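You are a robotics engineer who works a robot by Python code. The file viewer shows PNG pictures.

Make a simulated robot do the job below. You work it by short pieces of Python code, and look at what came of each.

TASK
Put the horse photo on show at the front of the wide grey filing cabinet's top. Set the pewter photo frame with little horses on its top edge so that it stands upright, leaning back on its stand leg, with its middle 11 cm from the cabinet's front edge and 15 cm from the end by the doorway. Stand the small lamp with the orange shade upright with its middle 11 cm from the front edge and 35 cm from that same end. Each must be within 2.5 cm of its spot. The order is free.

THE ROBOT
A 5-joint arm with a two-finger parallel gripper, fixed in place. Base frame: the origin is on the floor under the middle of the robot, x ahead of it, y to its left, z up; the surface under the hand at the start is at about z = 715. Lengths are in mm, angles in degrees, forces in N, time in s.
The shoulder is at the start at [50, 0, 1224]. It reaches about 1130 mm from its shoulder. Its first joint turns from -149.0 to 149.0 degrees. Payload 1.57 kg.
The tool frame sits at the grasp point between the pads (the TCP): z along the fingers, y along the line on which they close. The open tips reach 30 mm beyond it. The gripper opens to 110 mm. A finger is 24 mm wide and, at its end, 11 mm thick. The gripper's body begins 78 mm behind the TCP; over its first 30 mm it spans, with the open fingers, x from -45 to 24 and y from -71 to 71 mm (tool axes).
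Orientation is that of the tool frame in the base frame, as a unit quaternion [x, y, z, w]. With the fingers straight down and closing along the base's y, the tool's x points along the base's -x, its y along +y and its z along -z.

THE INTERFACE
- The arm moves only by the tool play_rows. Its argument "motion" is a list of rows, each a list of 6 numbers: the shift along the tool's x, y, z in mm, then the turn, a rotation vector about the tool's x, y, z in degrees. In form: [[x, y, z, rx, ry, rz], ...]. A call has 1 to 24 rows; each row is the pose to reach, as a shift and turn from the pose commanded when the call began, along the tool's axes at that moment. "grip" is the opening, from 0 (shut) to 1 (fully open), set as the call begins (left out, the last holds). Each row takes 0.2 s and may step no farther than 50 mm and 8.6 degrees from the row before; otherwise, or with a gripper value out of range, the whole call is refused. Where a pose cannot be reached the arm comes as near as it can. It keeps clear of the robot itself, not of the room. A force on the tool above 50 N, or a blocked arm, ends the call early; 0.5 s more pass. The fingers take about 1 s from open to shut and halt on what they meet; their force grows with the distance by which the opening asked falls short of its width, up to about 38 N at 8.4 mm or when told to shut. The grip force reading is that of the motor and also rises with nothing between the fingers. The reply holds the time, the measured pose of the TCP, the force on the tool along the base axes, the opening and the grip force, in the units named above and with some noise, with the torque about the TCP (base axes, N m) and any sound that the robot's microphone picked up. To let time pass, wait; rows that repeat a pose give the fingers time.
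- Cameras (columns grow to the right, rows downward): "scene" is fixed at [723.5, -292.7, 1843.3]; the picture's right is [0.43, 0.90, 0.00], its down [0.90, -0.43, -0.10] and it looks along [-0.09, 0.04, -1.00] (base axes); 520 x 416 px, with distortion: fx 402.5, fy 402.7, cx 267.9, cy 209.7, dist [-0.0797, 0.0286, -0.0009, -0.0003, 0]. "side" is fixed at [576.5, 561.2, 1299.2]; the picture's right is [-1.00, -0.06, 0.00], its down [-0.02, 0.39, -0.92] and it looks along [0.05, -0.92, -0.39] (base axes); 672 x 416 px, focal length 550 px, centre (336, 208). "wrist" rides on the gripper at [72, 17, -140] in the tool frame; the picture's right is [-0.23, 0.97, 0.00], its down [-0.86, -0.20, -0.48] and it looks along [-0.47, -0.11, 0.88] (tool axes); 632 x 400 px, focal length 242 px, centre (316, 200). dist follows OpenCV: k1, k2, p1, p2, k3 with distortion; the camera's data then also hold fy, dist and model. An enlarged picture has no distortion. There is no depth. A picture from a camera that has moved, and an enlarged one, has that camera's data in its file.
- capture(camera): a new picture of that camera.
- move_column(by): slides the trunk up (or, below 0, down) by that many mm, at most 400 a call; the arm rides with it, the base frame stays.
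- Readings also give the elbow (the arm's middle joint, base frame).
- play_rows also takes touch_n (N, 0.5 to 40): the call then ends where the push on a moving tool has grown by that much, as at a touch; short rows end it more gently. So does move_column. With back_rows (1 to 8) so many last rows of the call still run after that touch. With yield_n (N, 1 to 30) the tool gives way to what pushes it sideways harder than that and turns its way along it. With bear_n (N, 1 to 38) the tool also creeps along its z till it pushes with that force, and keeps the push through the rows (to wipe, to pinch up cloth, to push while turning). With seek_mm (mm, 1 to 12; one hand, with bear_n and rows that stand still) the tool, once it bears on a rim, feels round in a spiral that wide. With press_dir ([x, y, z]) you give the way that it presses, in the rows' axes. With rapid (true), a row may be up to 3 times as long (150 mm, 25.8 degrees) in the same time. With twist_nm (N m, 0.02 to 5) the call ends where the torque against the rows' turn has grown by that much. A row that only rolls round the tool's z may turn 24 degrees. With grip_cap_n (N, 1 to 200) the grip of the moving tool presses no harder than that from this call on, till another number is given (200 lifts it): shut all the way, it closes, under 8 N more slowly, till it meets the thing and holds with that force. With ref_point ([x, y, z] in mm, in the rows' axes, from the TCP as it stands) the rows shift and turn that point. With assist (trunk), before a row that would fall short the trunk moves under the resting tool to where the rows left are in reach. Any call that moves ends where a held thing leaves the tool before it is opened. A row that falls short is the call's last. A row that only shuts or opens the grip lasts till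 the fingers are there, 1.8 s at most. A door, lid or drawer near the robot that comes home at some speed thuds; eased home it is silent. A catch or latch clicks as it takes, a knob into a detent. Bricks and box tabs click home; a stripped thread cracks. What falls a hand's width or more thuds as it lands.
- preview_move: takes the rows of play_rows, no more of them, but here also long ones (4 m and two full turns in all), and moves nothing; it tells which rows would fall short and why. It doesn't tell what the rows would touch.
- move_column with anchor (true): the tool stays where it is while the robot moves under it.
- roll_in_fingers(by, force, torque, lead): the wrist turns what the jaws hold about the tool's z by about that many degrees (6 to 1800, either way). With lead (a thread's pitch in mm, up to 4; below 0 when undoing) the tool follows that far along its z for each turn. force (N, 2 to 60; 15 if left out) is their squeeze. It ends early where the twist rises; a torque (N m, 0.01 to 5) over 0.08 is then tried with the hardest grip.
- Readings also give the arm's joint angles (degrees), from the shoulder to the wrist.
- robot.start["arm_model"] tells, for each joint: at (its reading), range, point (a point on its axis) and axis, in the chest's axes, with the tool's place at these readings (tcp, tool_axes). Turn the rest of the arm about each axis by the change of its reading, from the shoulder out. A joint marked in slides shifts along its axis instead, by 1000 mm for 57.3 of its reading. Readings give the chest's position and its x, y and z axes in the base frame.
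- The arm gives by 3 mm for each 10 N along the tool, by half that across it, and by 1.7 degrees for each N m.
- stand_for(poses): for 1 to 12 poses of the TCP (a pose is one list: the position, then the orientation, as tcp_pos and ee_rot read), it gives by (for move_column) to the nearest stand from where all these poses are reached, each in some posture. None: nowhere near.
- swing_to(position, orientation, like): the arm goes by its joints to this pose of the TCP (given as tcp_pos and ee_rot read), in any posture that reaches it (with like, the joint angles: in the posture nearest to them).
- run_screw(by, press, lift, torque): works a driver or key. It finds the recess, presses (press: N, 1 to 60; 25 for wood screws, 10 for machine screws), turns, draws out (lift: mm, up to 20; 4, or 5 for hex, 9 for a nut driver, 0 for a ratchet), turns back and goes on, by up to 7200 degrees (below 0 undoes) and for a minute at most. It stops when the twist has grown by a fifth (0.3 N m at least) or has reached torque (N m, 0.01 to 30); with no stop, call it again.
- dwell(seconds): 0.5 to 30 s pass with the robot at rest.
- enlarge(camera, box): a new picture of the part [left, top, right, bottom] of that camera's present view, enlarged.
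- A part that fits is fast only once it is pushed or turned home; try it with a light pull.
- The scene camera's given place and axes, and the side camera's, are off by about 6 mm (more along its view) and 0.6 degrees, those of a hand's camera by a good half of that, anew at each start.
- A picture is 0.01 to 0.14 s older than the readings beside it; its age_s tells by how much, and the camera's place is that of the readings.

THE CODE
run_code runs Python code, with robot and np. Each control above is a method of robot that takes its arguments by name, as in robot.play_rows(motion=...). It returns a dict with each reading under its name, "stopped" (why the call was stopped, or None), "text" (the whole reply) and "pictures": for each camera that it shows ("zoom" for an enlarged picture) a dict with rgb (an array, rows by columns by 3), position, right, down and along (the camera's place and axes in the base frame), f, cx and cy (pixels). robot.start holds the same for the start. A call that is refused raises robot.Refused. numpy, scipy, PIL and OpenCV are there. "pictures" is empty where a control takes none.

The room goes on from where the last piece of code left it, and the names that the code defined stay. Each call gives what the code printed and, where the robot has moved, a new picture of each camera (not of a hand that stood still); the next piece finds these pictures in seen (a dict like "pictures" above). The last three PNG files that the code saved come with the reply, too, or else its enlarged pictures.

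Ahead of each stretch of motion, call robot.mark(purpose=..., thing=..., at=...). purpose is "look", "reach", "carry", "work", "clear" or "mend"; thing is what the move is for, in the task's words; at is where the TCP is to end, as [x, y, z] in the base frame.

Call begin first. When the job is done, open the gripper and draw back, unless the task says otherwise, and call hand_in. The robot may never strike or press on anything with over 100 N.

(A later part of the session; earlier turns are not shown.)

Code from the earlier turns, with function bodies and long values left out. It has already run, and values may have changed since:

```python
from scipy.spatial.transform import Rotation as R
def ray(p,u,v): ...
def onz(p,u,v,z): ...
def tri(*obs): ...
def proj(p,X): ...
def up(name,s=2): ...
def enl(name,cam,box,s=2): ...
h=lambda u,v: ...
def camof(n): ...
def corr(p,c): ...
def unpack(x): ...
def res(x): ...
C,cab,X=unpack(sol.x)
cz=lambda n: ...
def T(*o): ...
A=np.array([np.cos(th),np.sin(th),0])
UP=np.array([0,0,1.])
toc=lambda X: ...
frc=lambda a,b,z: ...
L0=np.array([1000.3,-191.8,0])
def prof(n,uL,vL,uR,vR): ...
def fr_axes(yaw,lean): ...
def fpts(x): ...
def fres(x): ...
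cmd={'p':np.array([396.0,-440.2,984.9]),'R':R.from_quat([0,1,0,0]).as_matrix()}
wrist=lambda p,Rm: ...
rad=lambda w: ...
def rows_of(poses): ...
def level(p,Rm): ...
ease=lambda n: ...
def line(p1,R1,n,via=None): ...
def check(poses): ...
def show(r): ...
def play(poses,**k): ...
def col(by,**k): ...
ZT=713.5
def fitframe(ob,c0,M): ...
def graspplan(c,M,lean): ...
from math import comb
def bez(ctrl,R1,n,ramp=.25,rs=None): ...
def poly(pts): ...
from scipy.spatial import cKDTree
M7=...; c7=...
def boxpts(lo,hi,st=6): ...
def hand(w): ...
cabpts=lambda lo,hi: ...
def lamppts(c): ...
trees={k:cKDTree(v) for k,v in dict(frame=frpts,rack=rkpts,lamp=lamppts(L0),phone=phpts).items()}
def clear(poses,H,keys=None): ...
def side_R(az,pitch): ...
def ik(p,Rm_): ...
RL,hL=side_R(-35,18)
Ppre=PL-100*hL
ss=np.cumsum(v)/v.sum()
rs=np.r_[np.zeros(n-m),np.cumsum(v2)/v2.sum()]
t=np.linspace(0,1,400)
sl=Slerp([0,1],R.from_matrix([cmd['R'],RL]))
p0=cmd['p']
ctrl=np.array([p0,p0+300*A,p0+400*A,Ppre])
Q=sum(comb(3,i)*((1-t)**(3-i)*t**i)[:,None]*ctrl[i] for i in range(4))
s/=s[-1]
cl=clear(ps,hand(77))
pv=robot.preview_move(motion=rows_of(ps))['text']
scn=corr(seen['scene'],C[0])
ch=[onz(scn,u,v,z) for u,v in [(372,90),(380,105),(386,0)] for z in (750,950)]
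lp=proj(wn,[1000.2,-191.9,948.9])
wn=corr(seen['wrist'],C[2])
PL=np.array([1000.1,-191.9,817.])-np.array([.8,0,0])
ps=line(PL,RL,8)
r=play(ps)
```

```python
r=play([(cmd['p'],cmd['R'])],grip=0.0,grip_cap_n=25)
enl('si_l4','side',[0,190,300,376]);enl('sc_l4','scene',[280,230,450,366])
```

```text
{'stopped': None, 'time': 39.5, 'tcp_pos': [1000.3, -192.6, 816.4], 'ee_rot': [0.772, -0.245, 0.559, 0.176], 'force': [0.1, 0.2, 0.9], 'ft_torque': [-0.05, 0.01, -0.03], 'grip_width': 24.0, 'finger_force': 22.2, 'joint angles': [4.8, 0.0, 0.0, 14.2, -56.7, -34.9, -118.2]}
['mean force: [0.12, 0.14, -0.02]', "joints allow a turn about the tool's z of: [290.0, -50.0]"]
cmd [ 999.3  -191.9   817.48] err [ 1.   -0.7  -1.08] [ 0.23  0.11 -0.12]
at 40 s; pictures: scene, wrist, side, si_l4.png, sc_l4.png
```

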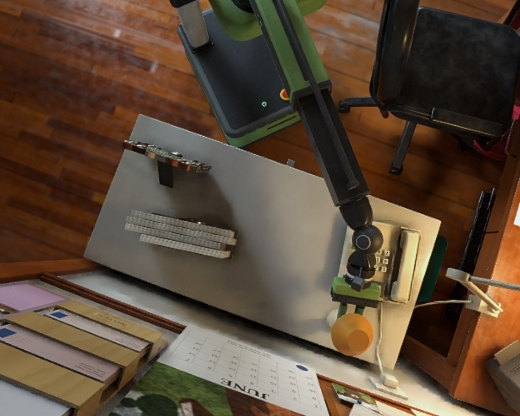

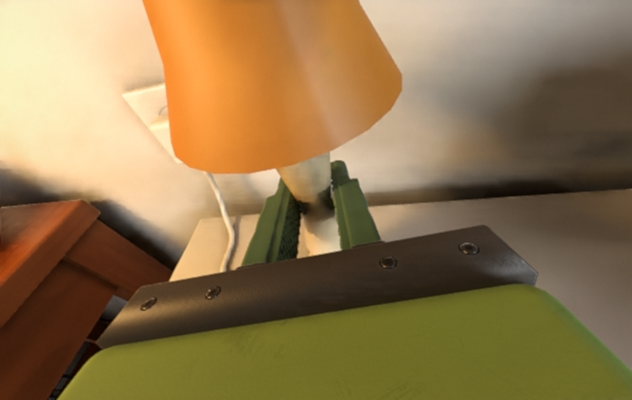

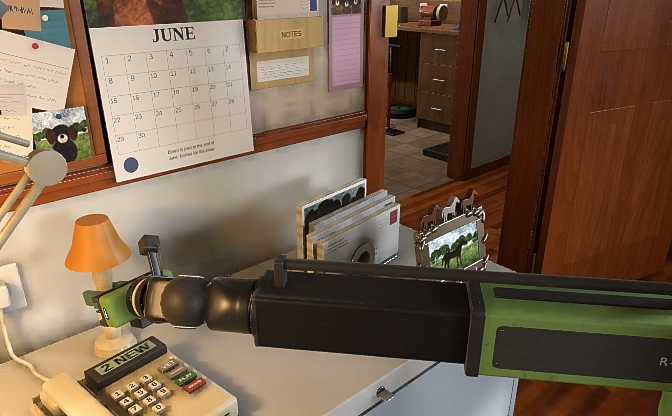

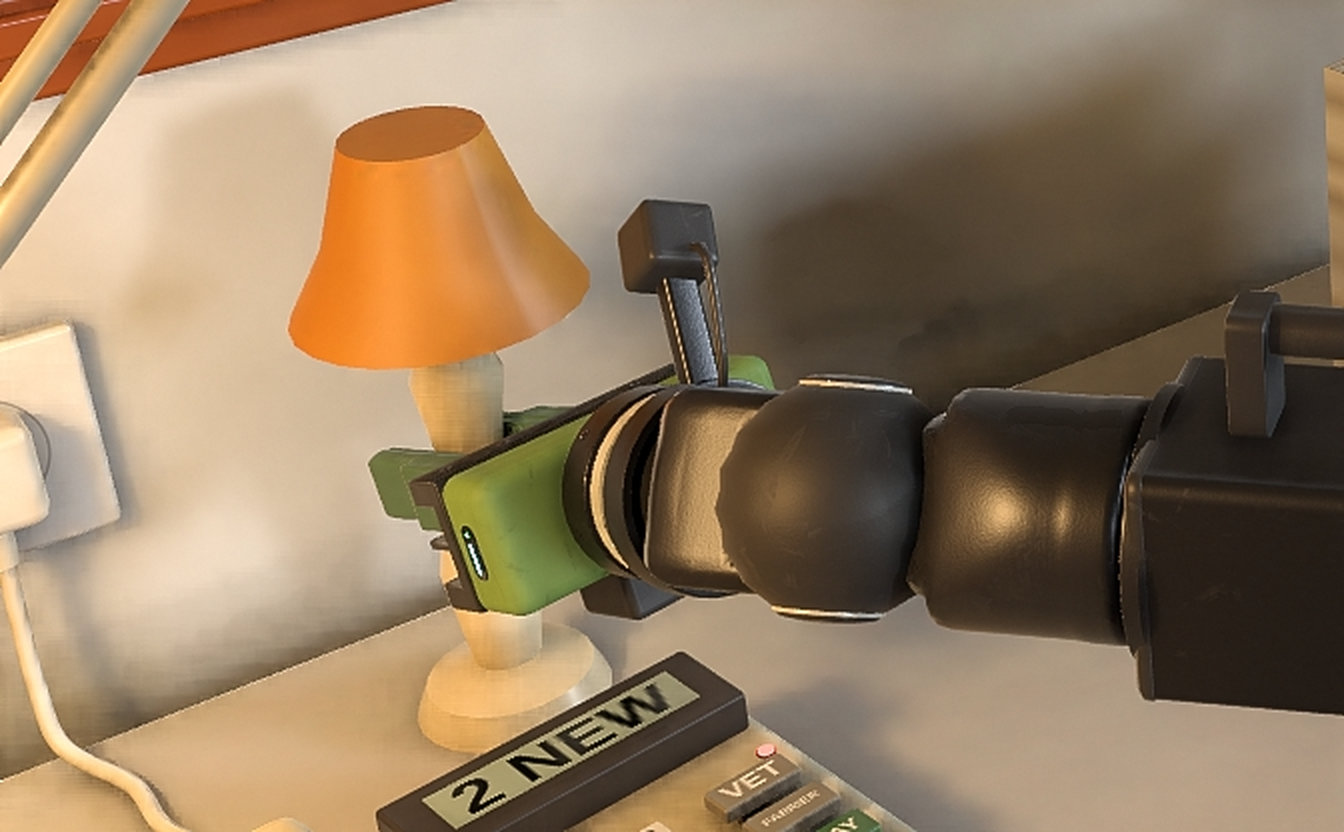

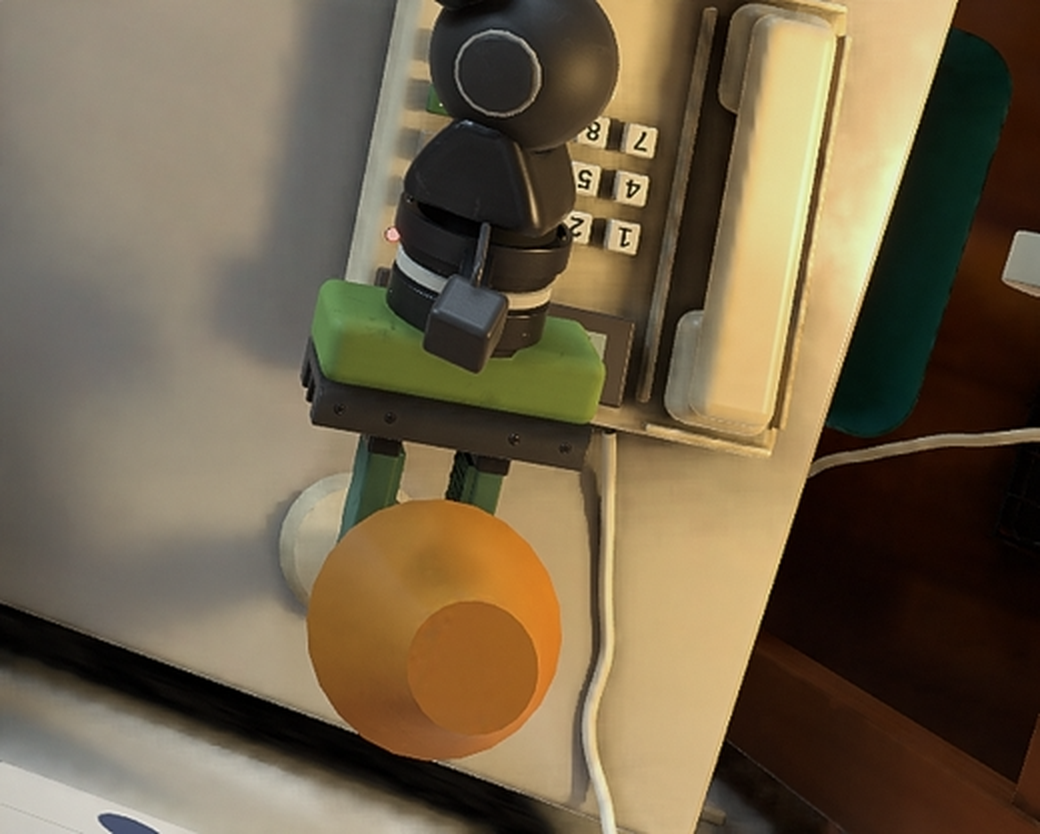

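```python
zg=r['tcp_pos'][2]
robot.mark(purpose='carry',thing='small lamp with the orange shade',at=[float(v) for v in (cmd['p']+70*UP).round(1)])
r=col(70)
enl('si_l5','side',[0,150,300,336]);enl('sc_l5','scene',[305,280,415,368])
RP,hP=side_R(-98,18);PP=frc(350,110,zg)
ps=bez([frc(540,190,0),PP],RP,20,ramp=.3)
for q in ps[1::2]: print(toc(q[0]).round(0),ik(*q))
Lh=(lamppts(L0)-np.r_[L0[:2],zg])@RL
print(clear(ps,np.concatenate([hand(24),Lh]),['frame','rack','phone']));check(ps)
print(clear([(PP-d*hP,RP) for d in (0,30,60,95)],hand(66),['frame','rack','phone']),[ik(PP-d*hP,RP) for d in (0,50,95)])
```

```text
{'stopped': None, 'time': 40.7, 'tcp_pos': [1000.3, -193.4, 887.0], 'ee_rot': [0.772, -0.244, 0.56, 0.176], 'force': [1.2, -0.6, -2.8], 'ft_torque': [0.04, -0.02, 0.03], 'grip_width': 24.0, 'finger_force': 22.1, 'joint angles': [4.8, 0.0, 0.0, 14.2, -57.1, -34.8, -117.9]}
[]
cmd [ 999.3  -191.9   887.48] err [ 1.   -1.5  -0.48] [ 0.14  0.04 -0.02]
[725. 352. 887.] [   4.  755.  -59.  -37. -116.]
[693. 325. 887.] [   3.  728.  -63.  -43. -111.]
[649. 290. 887.] [   2.  693.  -66.  -51. -106.]
[602. 254. 887.] [   2.  660.  -69.  -59. -101.]
[553. 220. 887.] [  1. 630. -70. -66. -98.]
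[503. 189. 887.] [  2. 602. -71. -74. -95.]
[452. 159. 887.] [  3. 576. -72. -81. -93.]
[402. 133. 887.] [  4. 554. -72. -86. -91.]
[364. 116. 887.] [  6. 539. -72. -90. -90.]
[350. 110. 887.] [  7. 533. -72. -91. -90.]
{'frame': [400, 399, 397, 384, 368, 352, 332, 312, 293, 275, 252, 223, 193, 164, 135, 109, 88, 71, 61, 57], 'rack': [264, 259, 251, 240, 226, 211, 190, 170, 149, 126, 102, 79, 61, 54, 49, 46, 56, 66, 73, 75], 'phone': [40, 34, 25, 18, 18, 18, 18, 30, 51, 74, 98, 123, 144, 153, 162, 171, 180, 186, 189, 191]}
max step 29.6 4.0 radius 533 763
every row is in reach
{'frame': [39, 66, 95, 129], 'rack': [56, 71, 89, 117], 'phone': [137, 131, 125, 119]} [array([  7., 533., -72., -91., -90.]), array([  1., 537., -72., -96., -88.]), array([  -3.,  544.,  -72., -101.,  -86.])]
at 41 s; pictures: scene, wrist, side, si_l5.png, sc_l5.png
```

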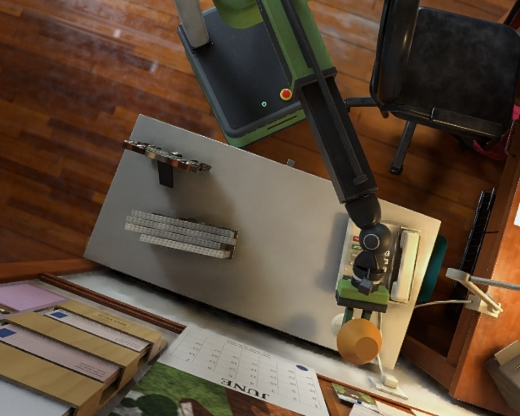

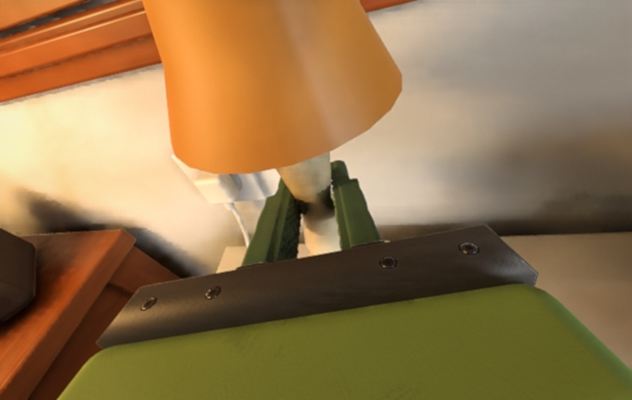

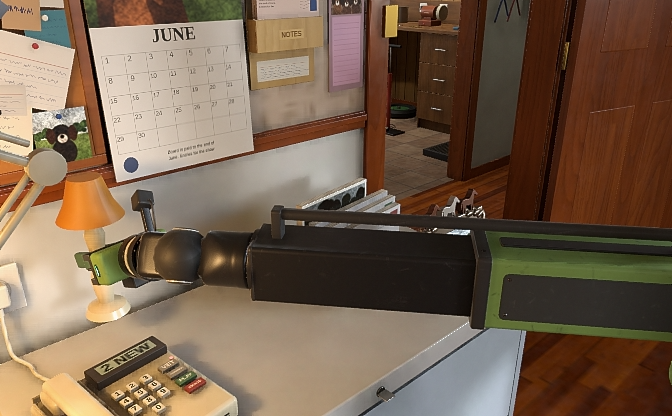

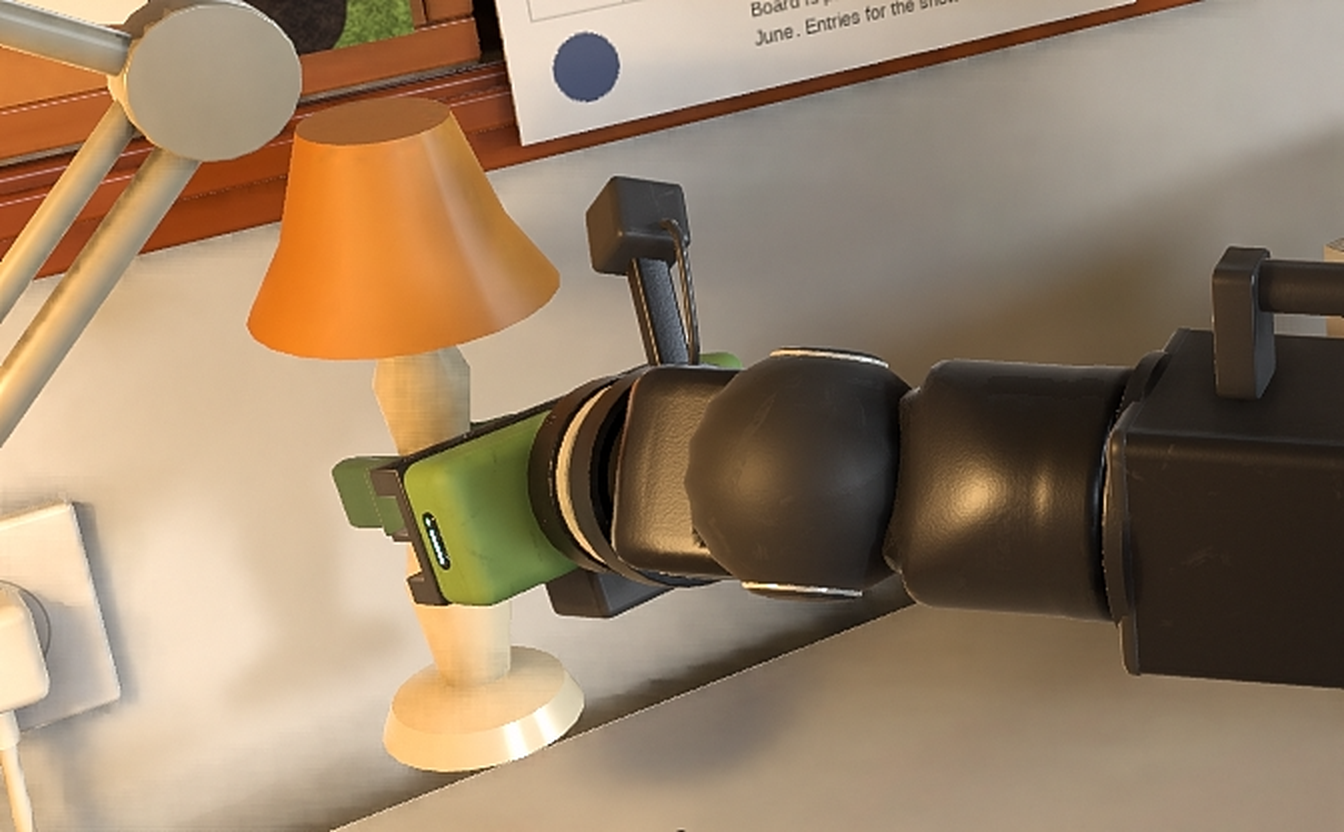

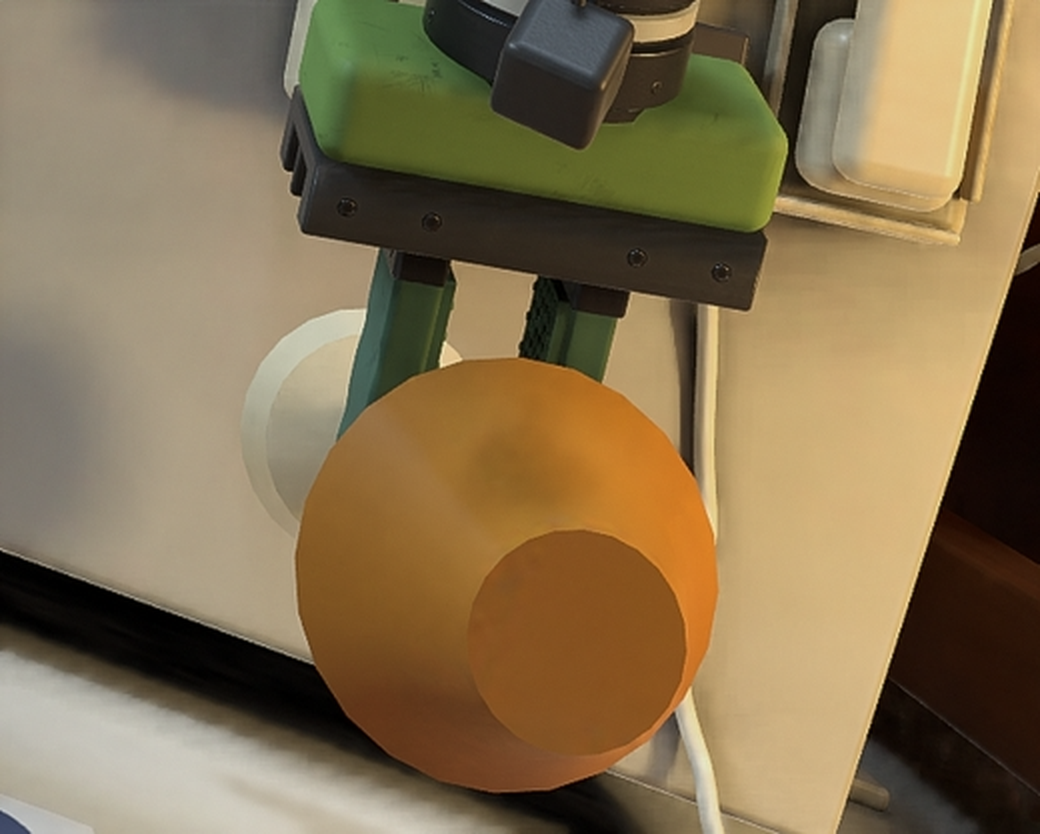

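```python
print(T(('sc_l5',577,642),('si_l5',372,120)),T(('sc_l5',381,430),('si_l5',480,685)))
robot.mark(purpose='carry',thing='small lamp with the orange shade',at=[float(v) for v in PP.round(1)])
r=play(ps)
enl('si_l6','side',[250,150,590,400]);enl('sc_l6','scene',[120,100,290,236])
```

```text
(array([ 997.9, -194.7, 1019.3]), [0.0, 0.0]) (array([ 996.3, -192.1,  799.9]), [0.4, 0.4])
{'stopped': None, 'time': 45.1, 'tcp_pos': [549.0, -288.9, 887.7], 'ee_rot': [-0.532, 0.61, -0.385, -0.444], 'force': [0.1, 0.0, -3.6], 'ft_torque': [0.0, 0.0, 0.03], 'grip_width': 23.7, 'finger_force': 22.2, 'joint angles': [7.0, 0.0, 0.0, 0.8, -71.9, -91.1, -89.8]}
["joints allow a turn about the tool's z of: [260.0, -80.0]"]
cmd [ 548.27 -288.02  887.48] err [ 0.73 -0.88  0.22] [0.06 0.15 0.07]
at 45 s; pictures: scene, wrist, side, si_l6.png, sc_l6.png
```

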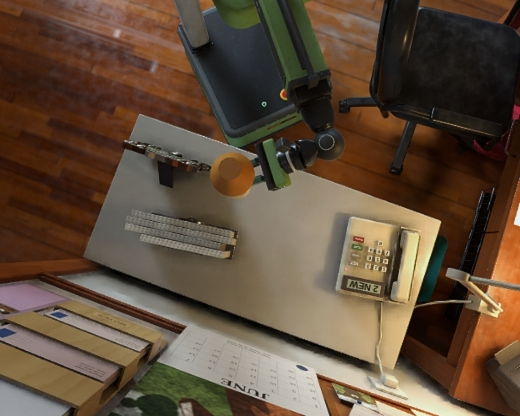

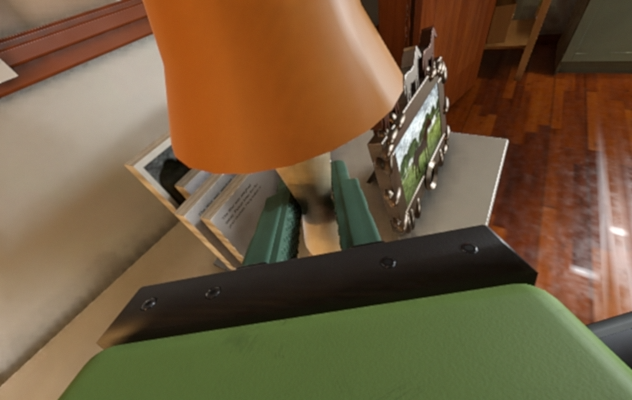

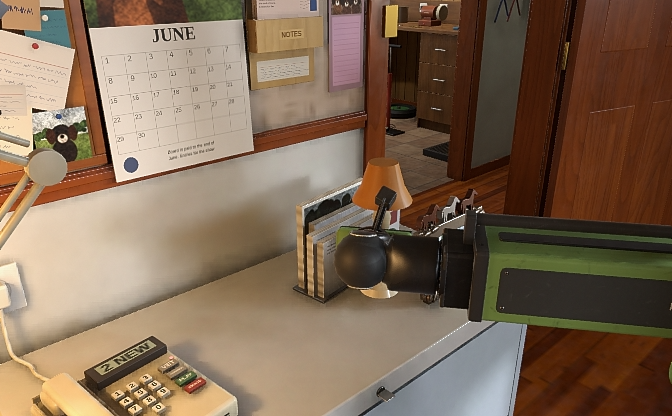

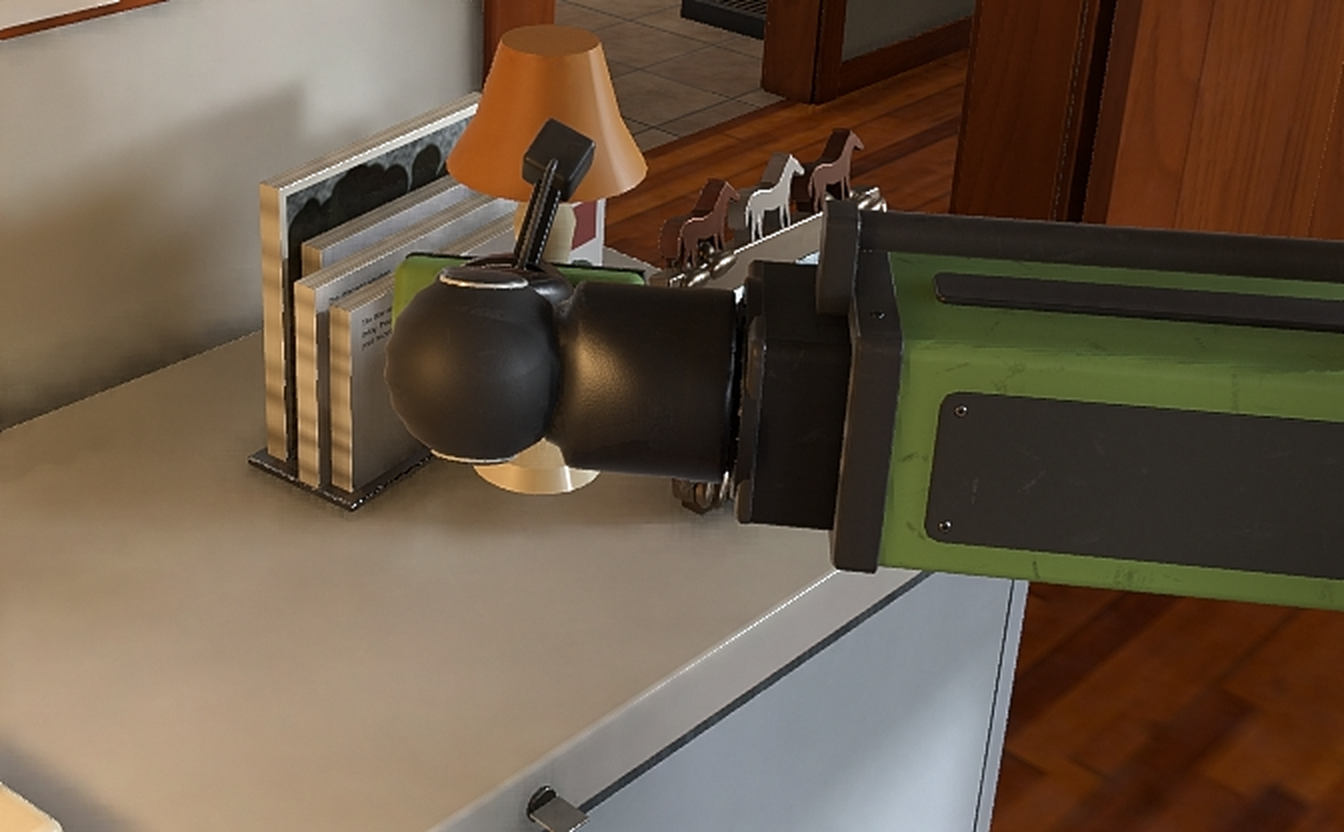

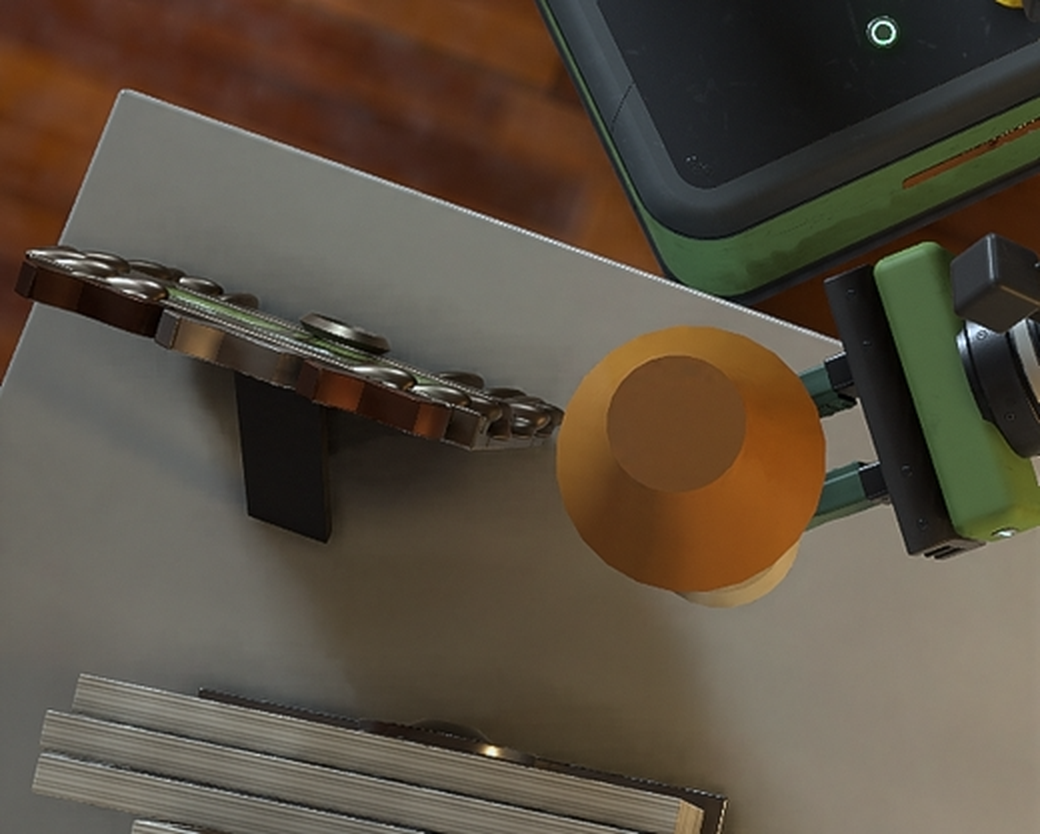

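```python
top=T(('sc_l6',677,423),('si_l6',552,40));print(top,toc(top[0]),'corner',toc(onz(cz('sc_l6'),121/2,89/2,ZT)),'base',toc(onz(cz('sc_l6'),721/2,530/2,785)))
if np.linalg.norm(toc(top[0])[:2]-[350,110])<8:
    robot.mark(purpose='carry',thing='small lamp with the orange shade',at=[float(v) for v in PP.round(1)])
    r=col(zg-r['tcp_pos'][2]-1.5,touch_n=5)
    enl('si_l7','side',[250,150,590,400])
```

```text
(array([ 548.7, -288.5, 1018.9]), [0.8, 0.8]) [ 349.96  110.64 1018.9 ] corner [  0.42   0.89 713.5 ] base [349.48 112.4  785.  ]
{'stopped': 'the force on the tool changed by as much as was asked; the commanded pose is now the measured one', 'time': 50.2, 'tcp_pos': [548.0, -289.4, 818.4], 'ee_rot': [-0.532, 0.611, -0.383, -0.443], 'force': [0.6, -0.1, -2.6], 'ft_torque': [0.0, 0.01, 0.0], 'grip_width': 23.7, 'finger_force': 22.0, 'joint angles': [7.0, 0.0, 0.0, 0.8, -71.7, -91.0, -89.9]}
[]
cmd [ 548.27 -288.02  818.4 ] err [-0.27 -1.38  0.  ] [ 0.3   0.15 -0.05]
at 50 s; pictures: scene, wrist, side, si_l7.png
```

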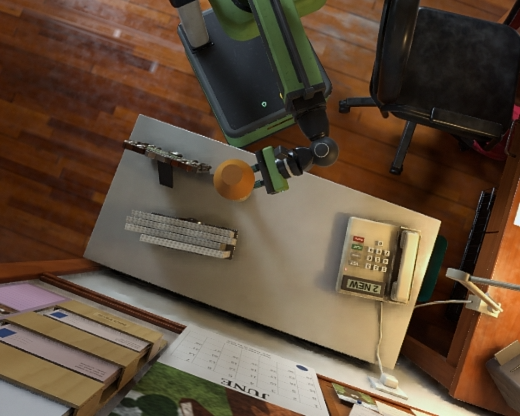

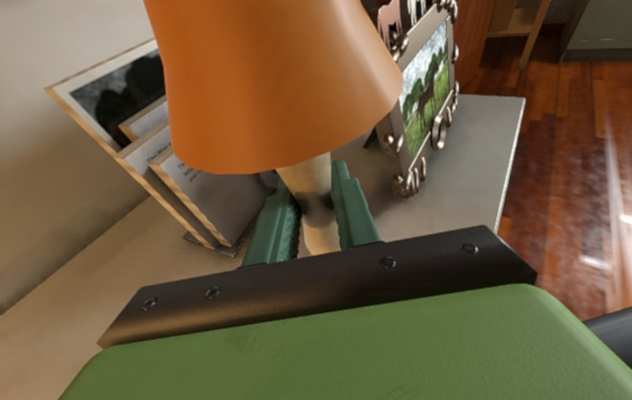

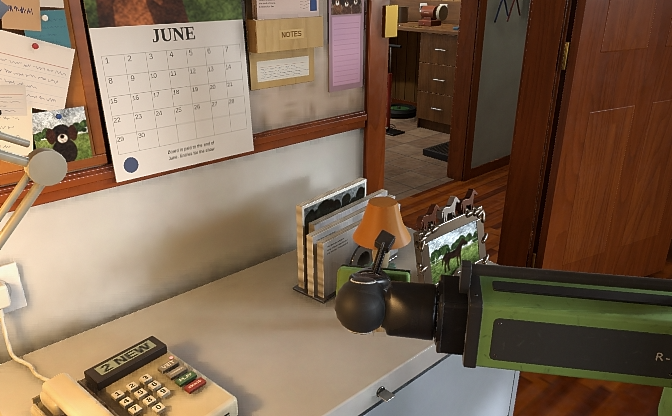

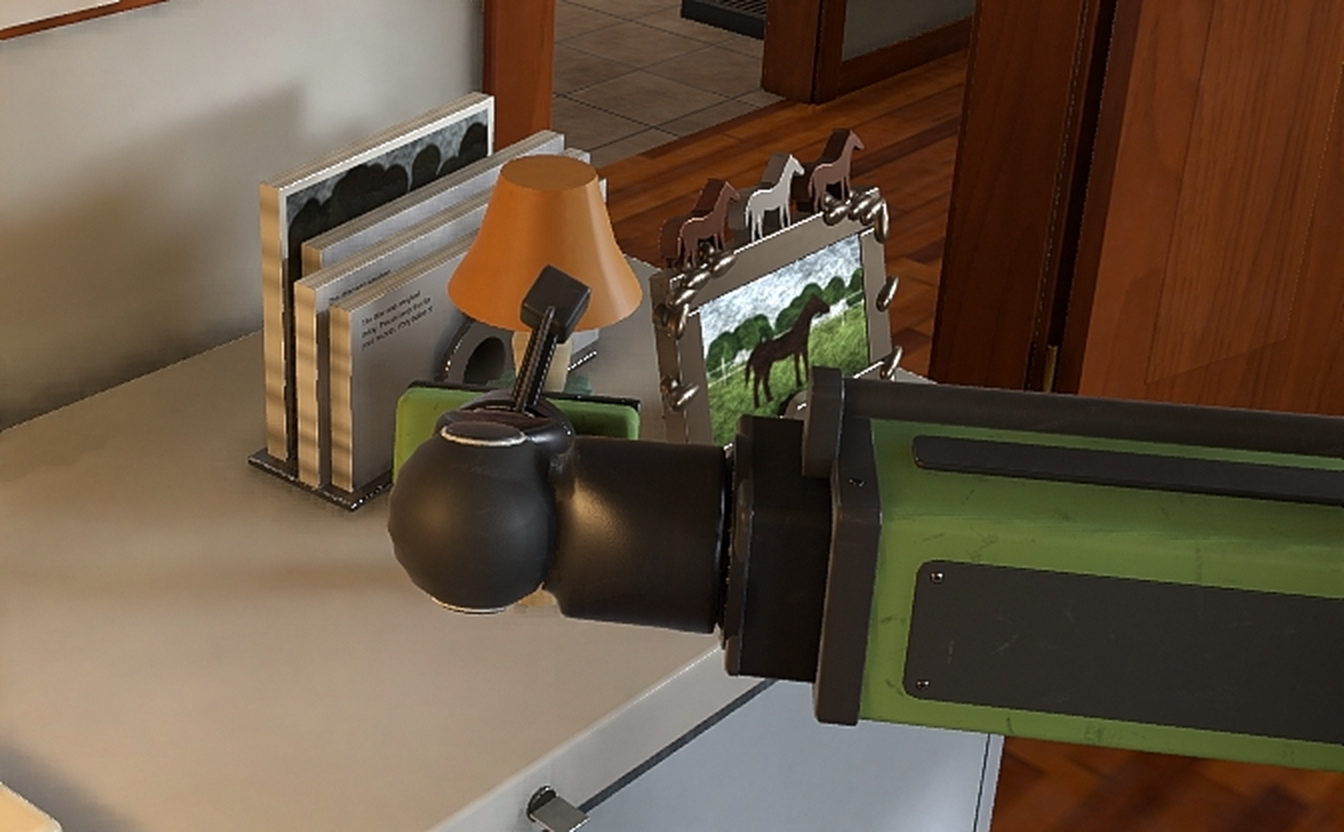

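```python
cmd['p']=np.array(r['tcp_pos']);cmd['R']=R.from_quat(r['ee_rot']).as_matrix()
robot.mark(purpose='clear',thing='small lamp with the orange shade',at=[float(v) for v in (cmd['p']-100*hP).round(1)])
r=play([(cmd['p'],cmd['R'])],grip=0.62)
enl('sc_l8','scene',[190,20,450,228])
```

```text
{'stopped': None, 'time': 50.9, 'tcp_pos': [549.0, -289.9, 817.3], 'ee_rot': [-0.534, 0.611, -0.383, -0.441], 'force': [0.1, -0.5, 0.4], 'ft_torque': [-0.04, -0.02, -0.03], 'grip_width': 67.9, 'finger_force': 0.1, 'joint angles': [7.1, 0.0, 0.0, 0.8, -71.5, -90.9, -89.9]}
['mean force: [0.09, 0.03, -0.86]', "joints allow a turn about the tool's z of: [260.0, -80.0]"]
cmd [ 548.  -289.4  818.4] err [ 1.  -0.5 -1.1] [ 0.22 -0.05  0.23]
at 51 s; pictures: scene, wrist, side, sc_l8.png
```

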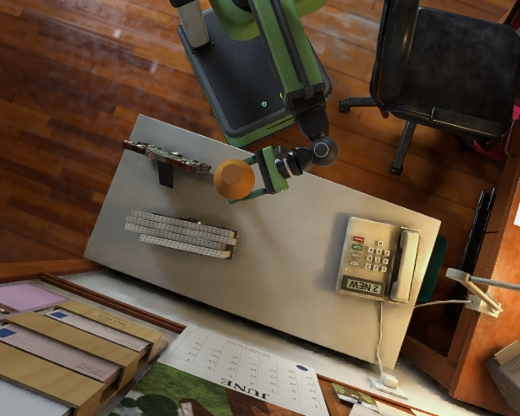

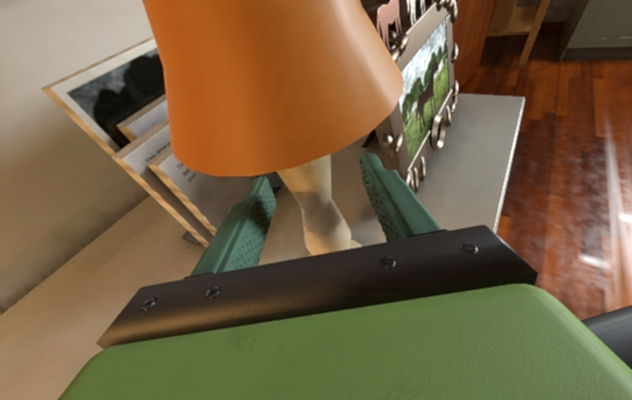

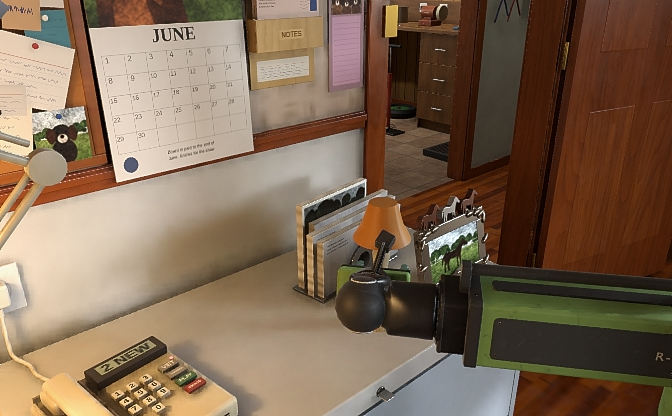

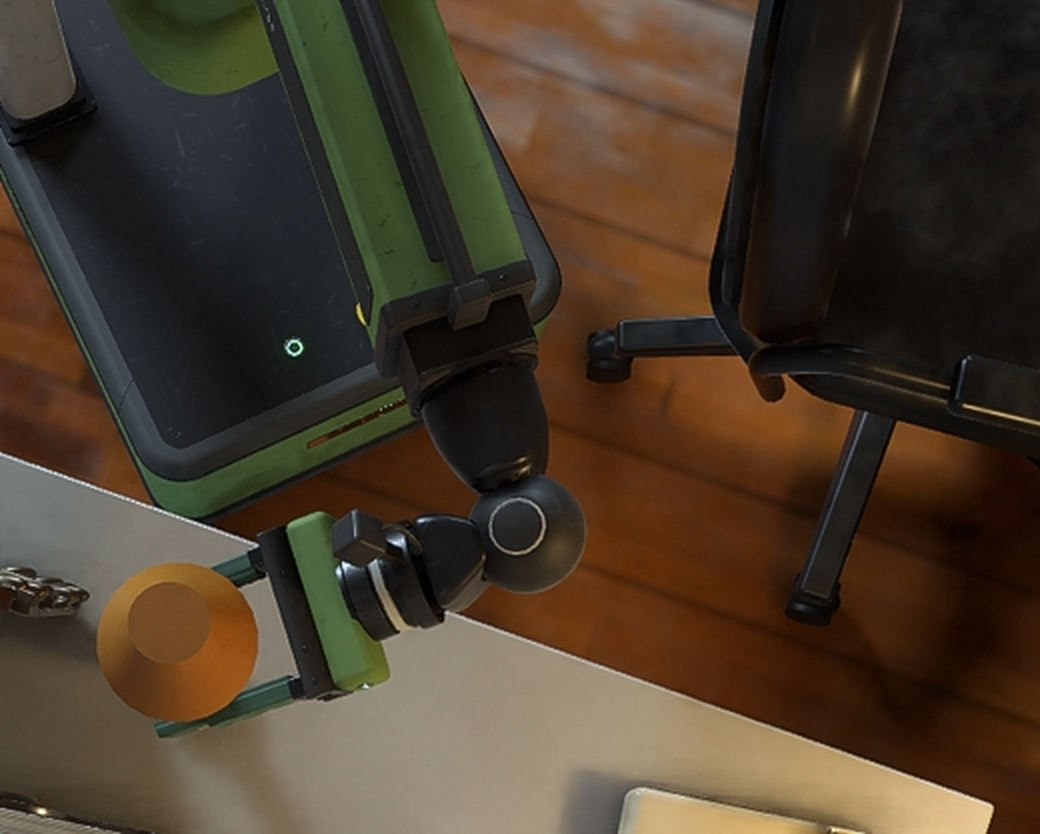

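```python
trees['lamp']=cKDTree(lamppts(np.array([548.7,-289])))
Pb=cmd['p']-95*hP
ps=line(Pb,cmd['R'],7)
c1=clear(ps,hand(68),['lamp','frame']);c2_=clear([(Pb+z*UP,cmd['R']) for z in range(0,181,15)],hand(68),['lamp']);print(c1,c2_)
pv=robot.preview_move(motion=rows_of(ps))['text'];print(pv)
if 'every row' in pv and min(c1['lamp'])>15 and min(c2_['lamp'])>18:
    robot.mark(purpose='clear',thing='small lamp with the orange shade',at=[float(v) for v in (Pb+180*UP).round(1)])
    r=play(ps)
    if not r['stopped']: r=col(180)
    enl('si_end','side',[270,170,570,380]);enl('sc_end','scene',[110,100,290,244]);enl('wr_end','wrist',[160,60,560,300])
```

```text
{'frame': [42, 53, 72, 92, 110, 123, 128], 'lamp': [21, 20, 22, 30, 44, 55, 59]} {'lamp': [59, 54, 41, 29, 22, 24, 28, 33, 38, 44, 49, 55, 60]}
every row is in reach
{'stopped': None, 'time': 53.2, 'tcp_pos': [561.8, -195.2, 817.5], 'ee_rot': [-0.534, 0.612, -0.383, -0.441], 'force': [0.8, -0.3, -0.2], 'ft_torque': [0.03, 0.0, -0.01], 'grip_width': 67.9, 'finger_force': 0.1, 'joint angles': [-3.0, 0.0, 0.0, 1.4, -71.1, -100.5, -86.6]}
["joints allow a turn about the tool's z of: [250.0, -80.0]"]
cmd [ 561.22 -195.32  818.4 ] err [ 0.58  0.12 -0.9 ] [ 0.27 -0.1   0.17]
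{'stopped': None, 'time': 55.6, 'tcp_pos': [562.3, -194.0, 997.8], 'ee_rot': [-0.534, 0.611, -0.384, -0.442], 'force': [0.5, -0.3, -0.6], 'ft_torque': [0.04, 0.01, 0.01], 'grip_width': 67.9, 'finger_force': 0.0, 'joint angles': [-3.0, 0.0, 0.0, 1.4, -71.2, -100.5, -86.7]}
[]
cmd [ 561.22 -195.32  998.4 ] err [ 1.08  1.32 -0.6 ] [ 0.09 -0.04  0.23]
at 56 s; pictures: scene, wrist, side, si_end.png, sc_end.png, wr_end.png
```

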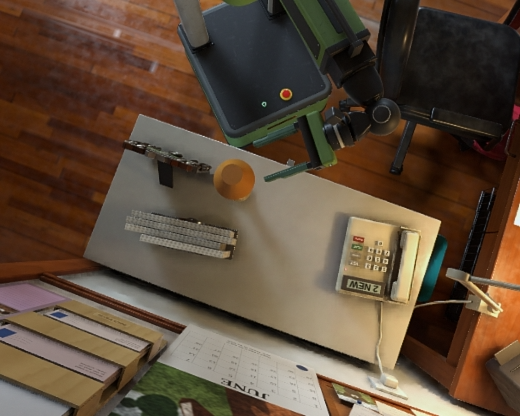

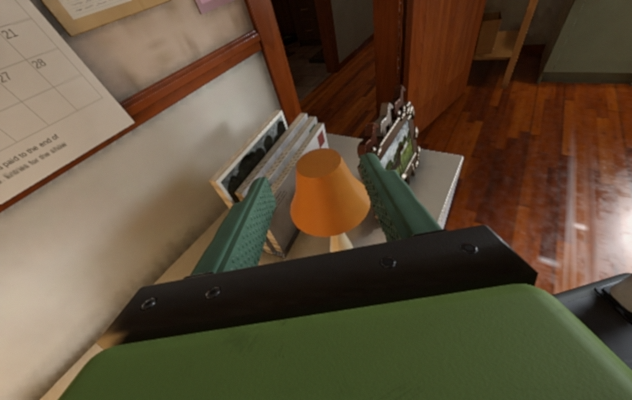

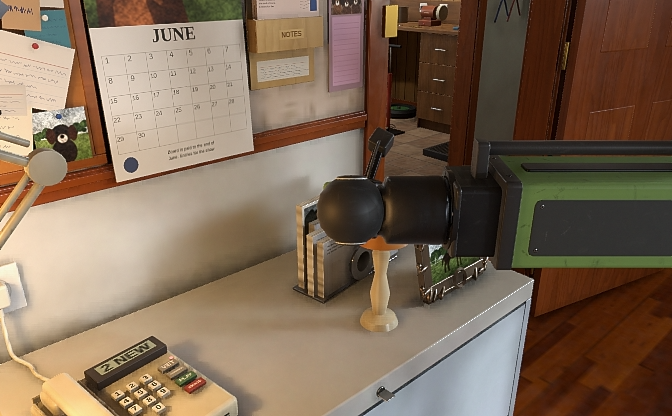

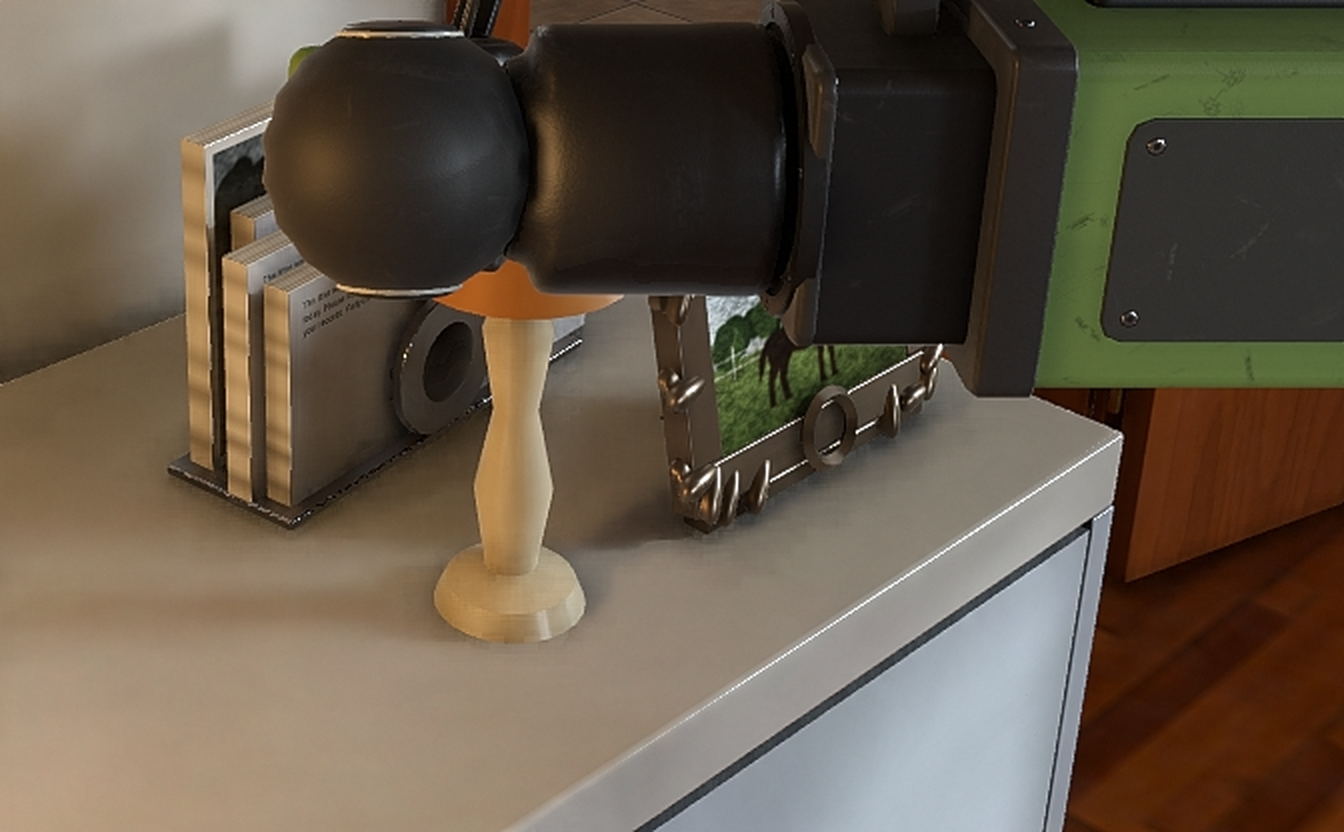

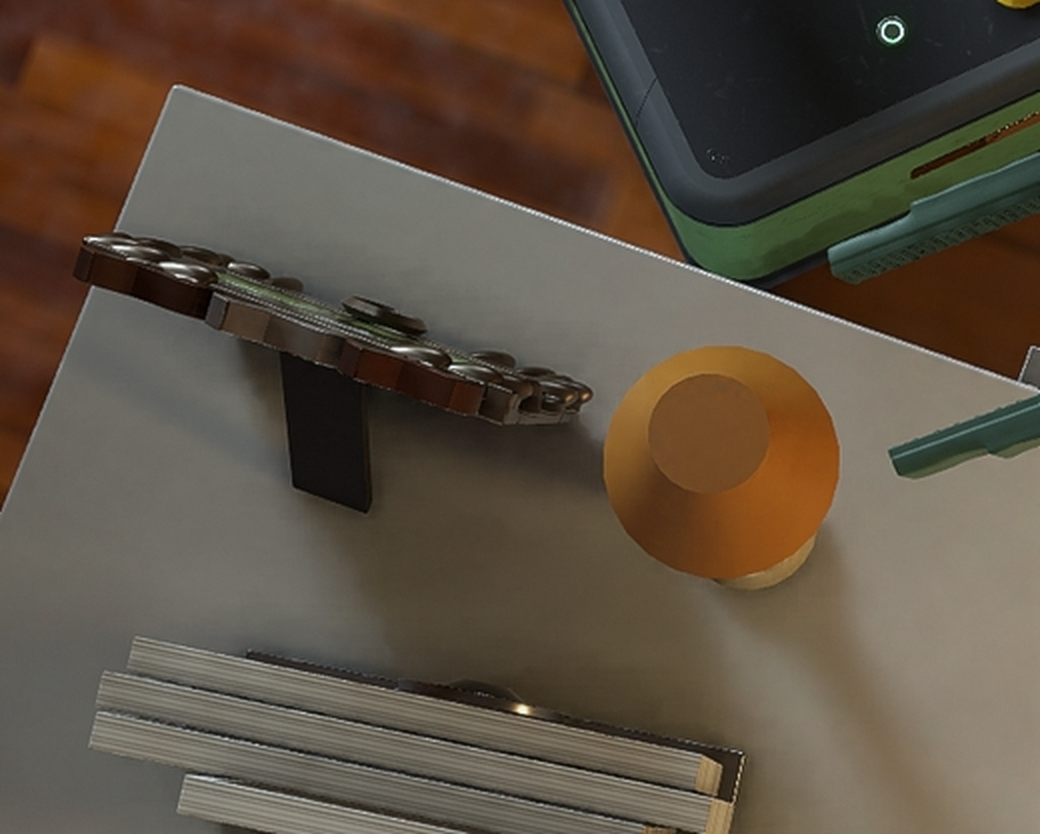

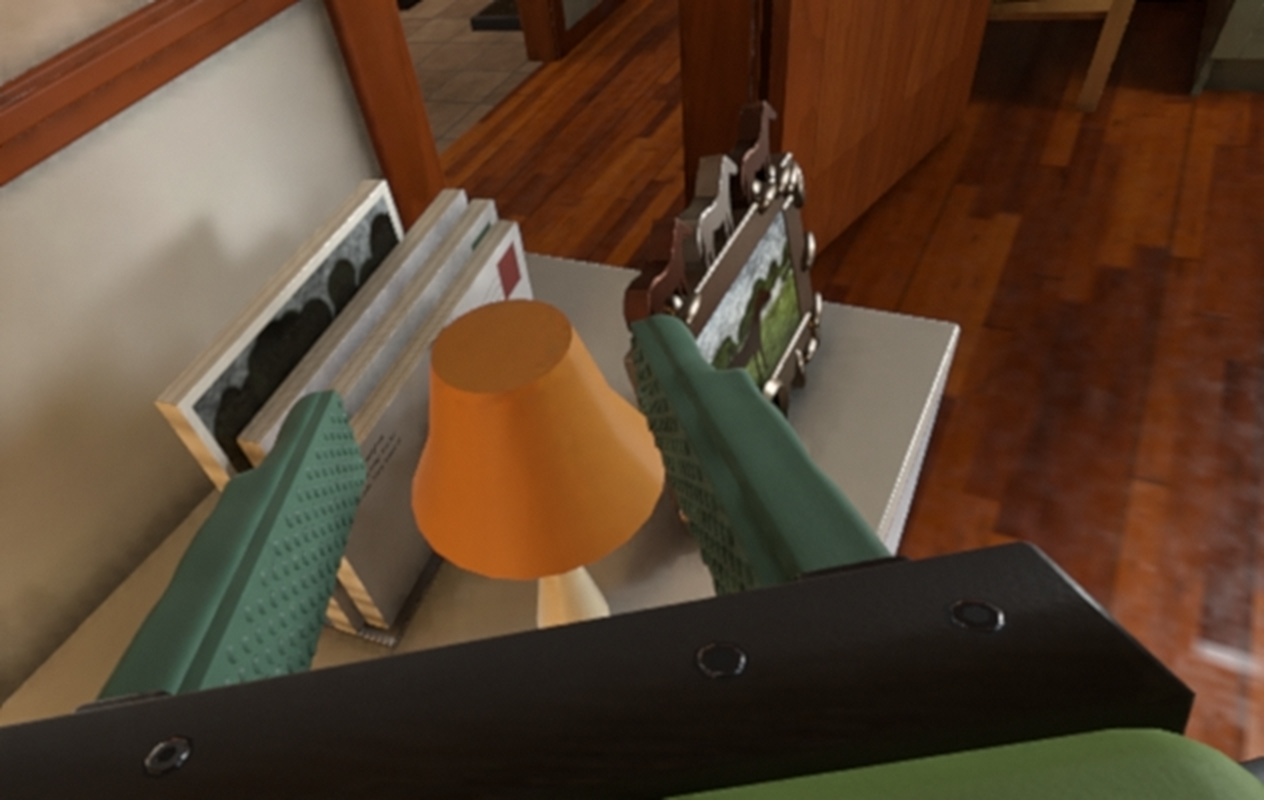

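```python
print('corner',toc(onz(cz('sc_end'),173/2,84/2,ZT)))
print('lamp top',toc(onz(cz('sc_end'),709/2,433/2,949)),'base',toc(onz(cz('si_end'),510/2,578/2,725)))
fitframe([('leg1','sc_end',292,486),('leg2','sc_end',367,513),('tlb','sc_end',501,425),('earb','sc_end',218,330),('pbl','si_end',724,459),('foot','si_end',707,533)],c7,M7)
print('rack corner',toc(T(('sc_end',745,752),('si_end',292,524))[0]),toc(X[4]))
```

```text
corner [  0.24   0.57 713.5 ]
lamp top [348.74 111.09 949.  ] base [347.64 110.81 725.  ]
centre [ 402.24 -424.76  791.73] cab [150.06 103.09 791.73] yaw 45.0 roll -0.2 lean 11.9 maxres 1.0
rack corner [386.48 219.52 718.9 ] [386.63 219.97 718.01]
at 56 s; pictures: none, as the robot has not moved
```

Request:
hand_in()

```text
Handed in.
```

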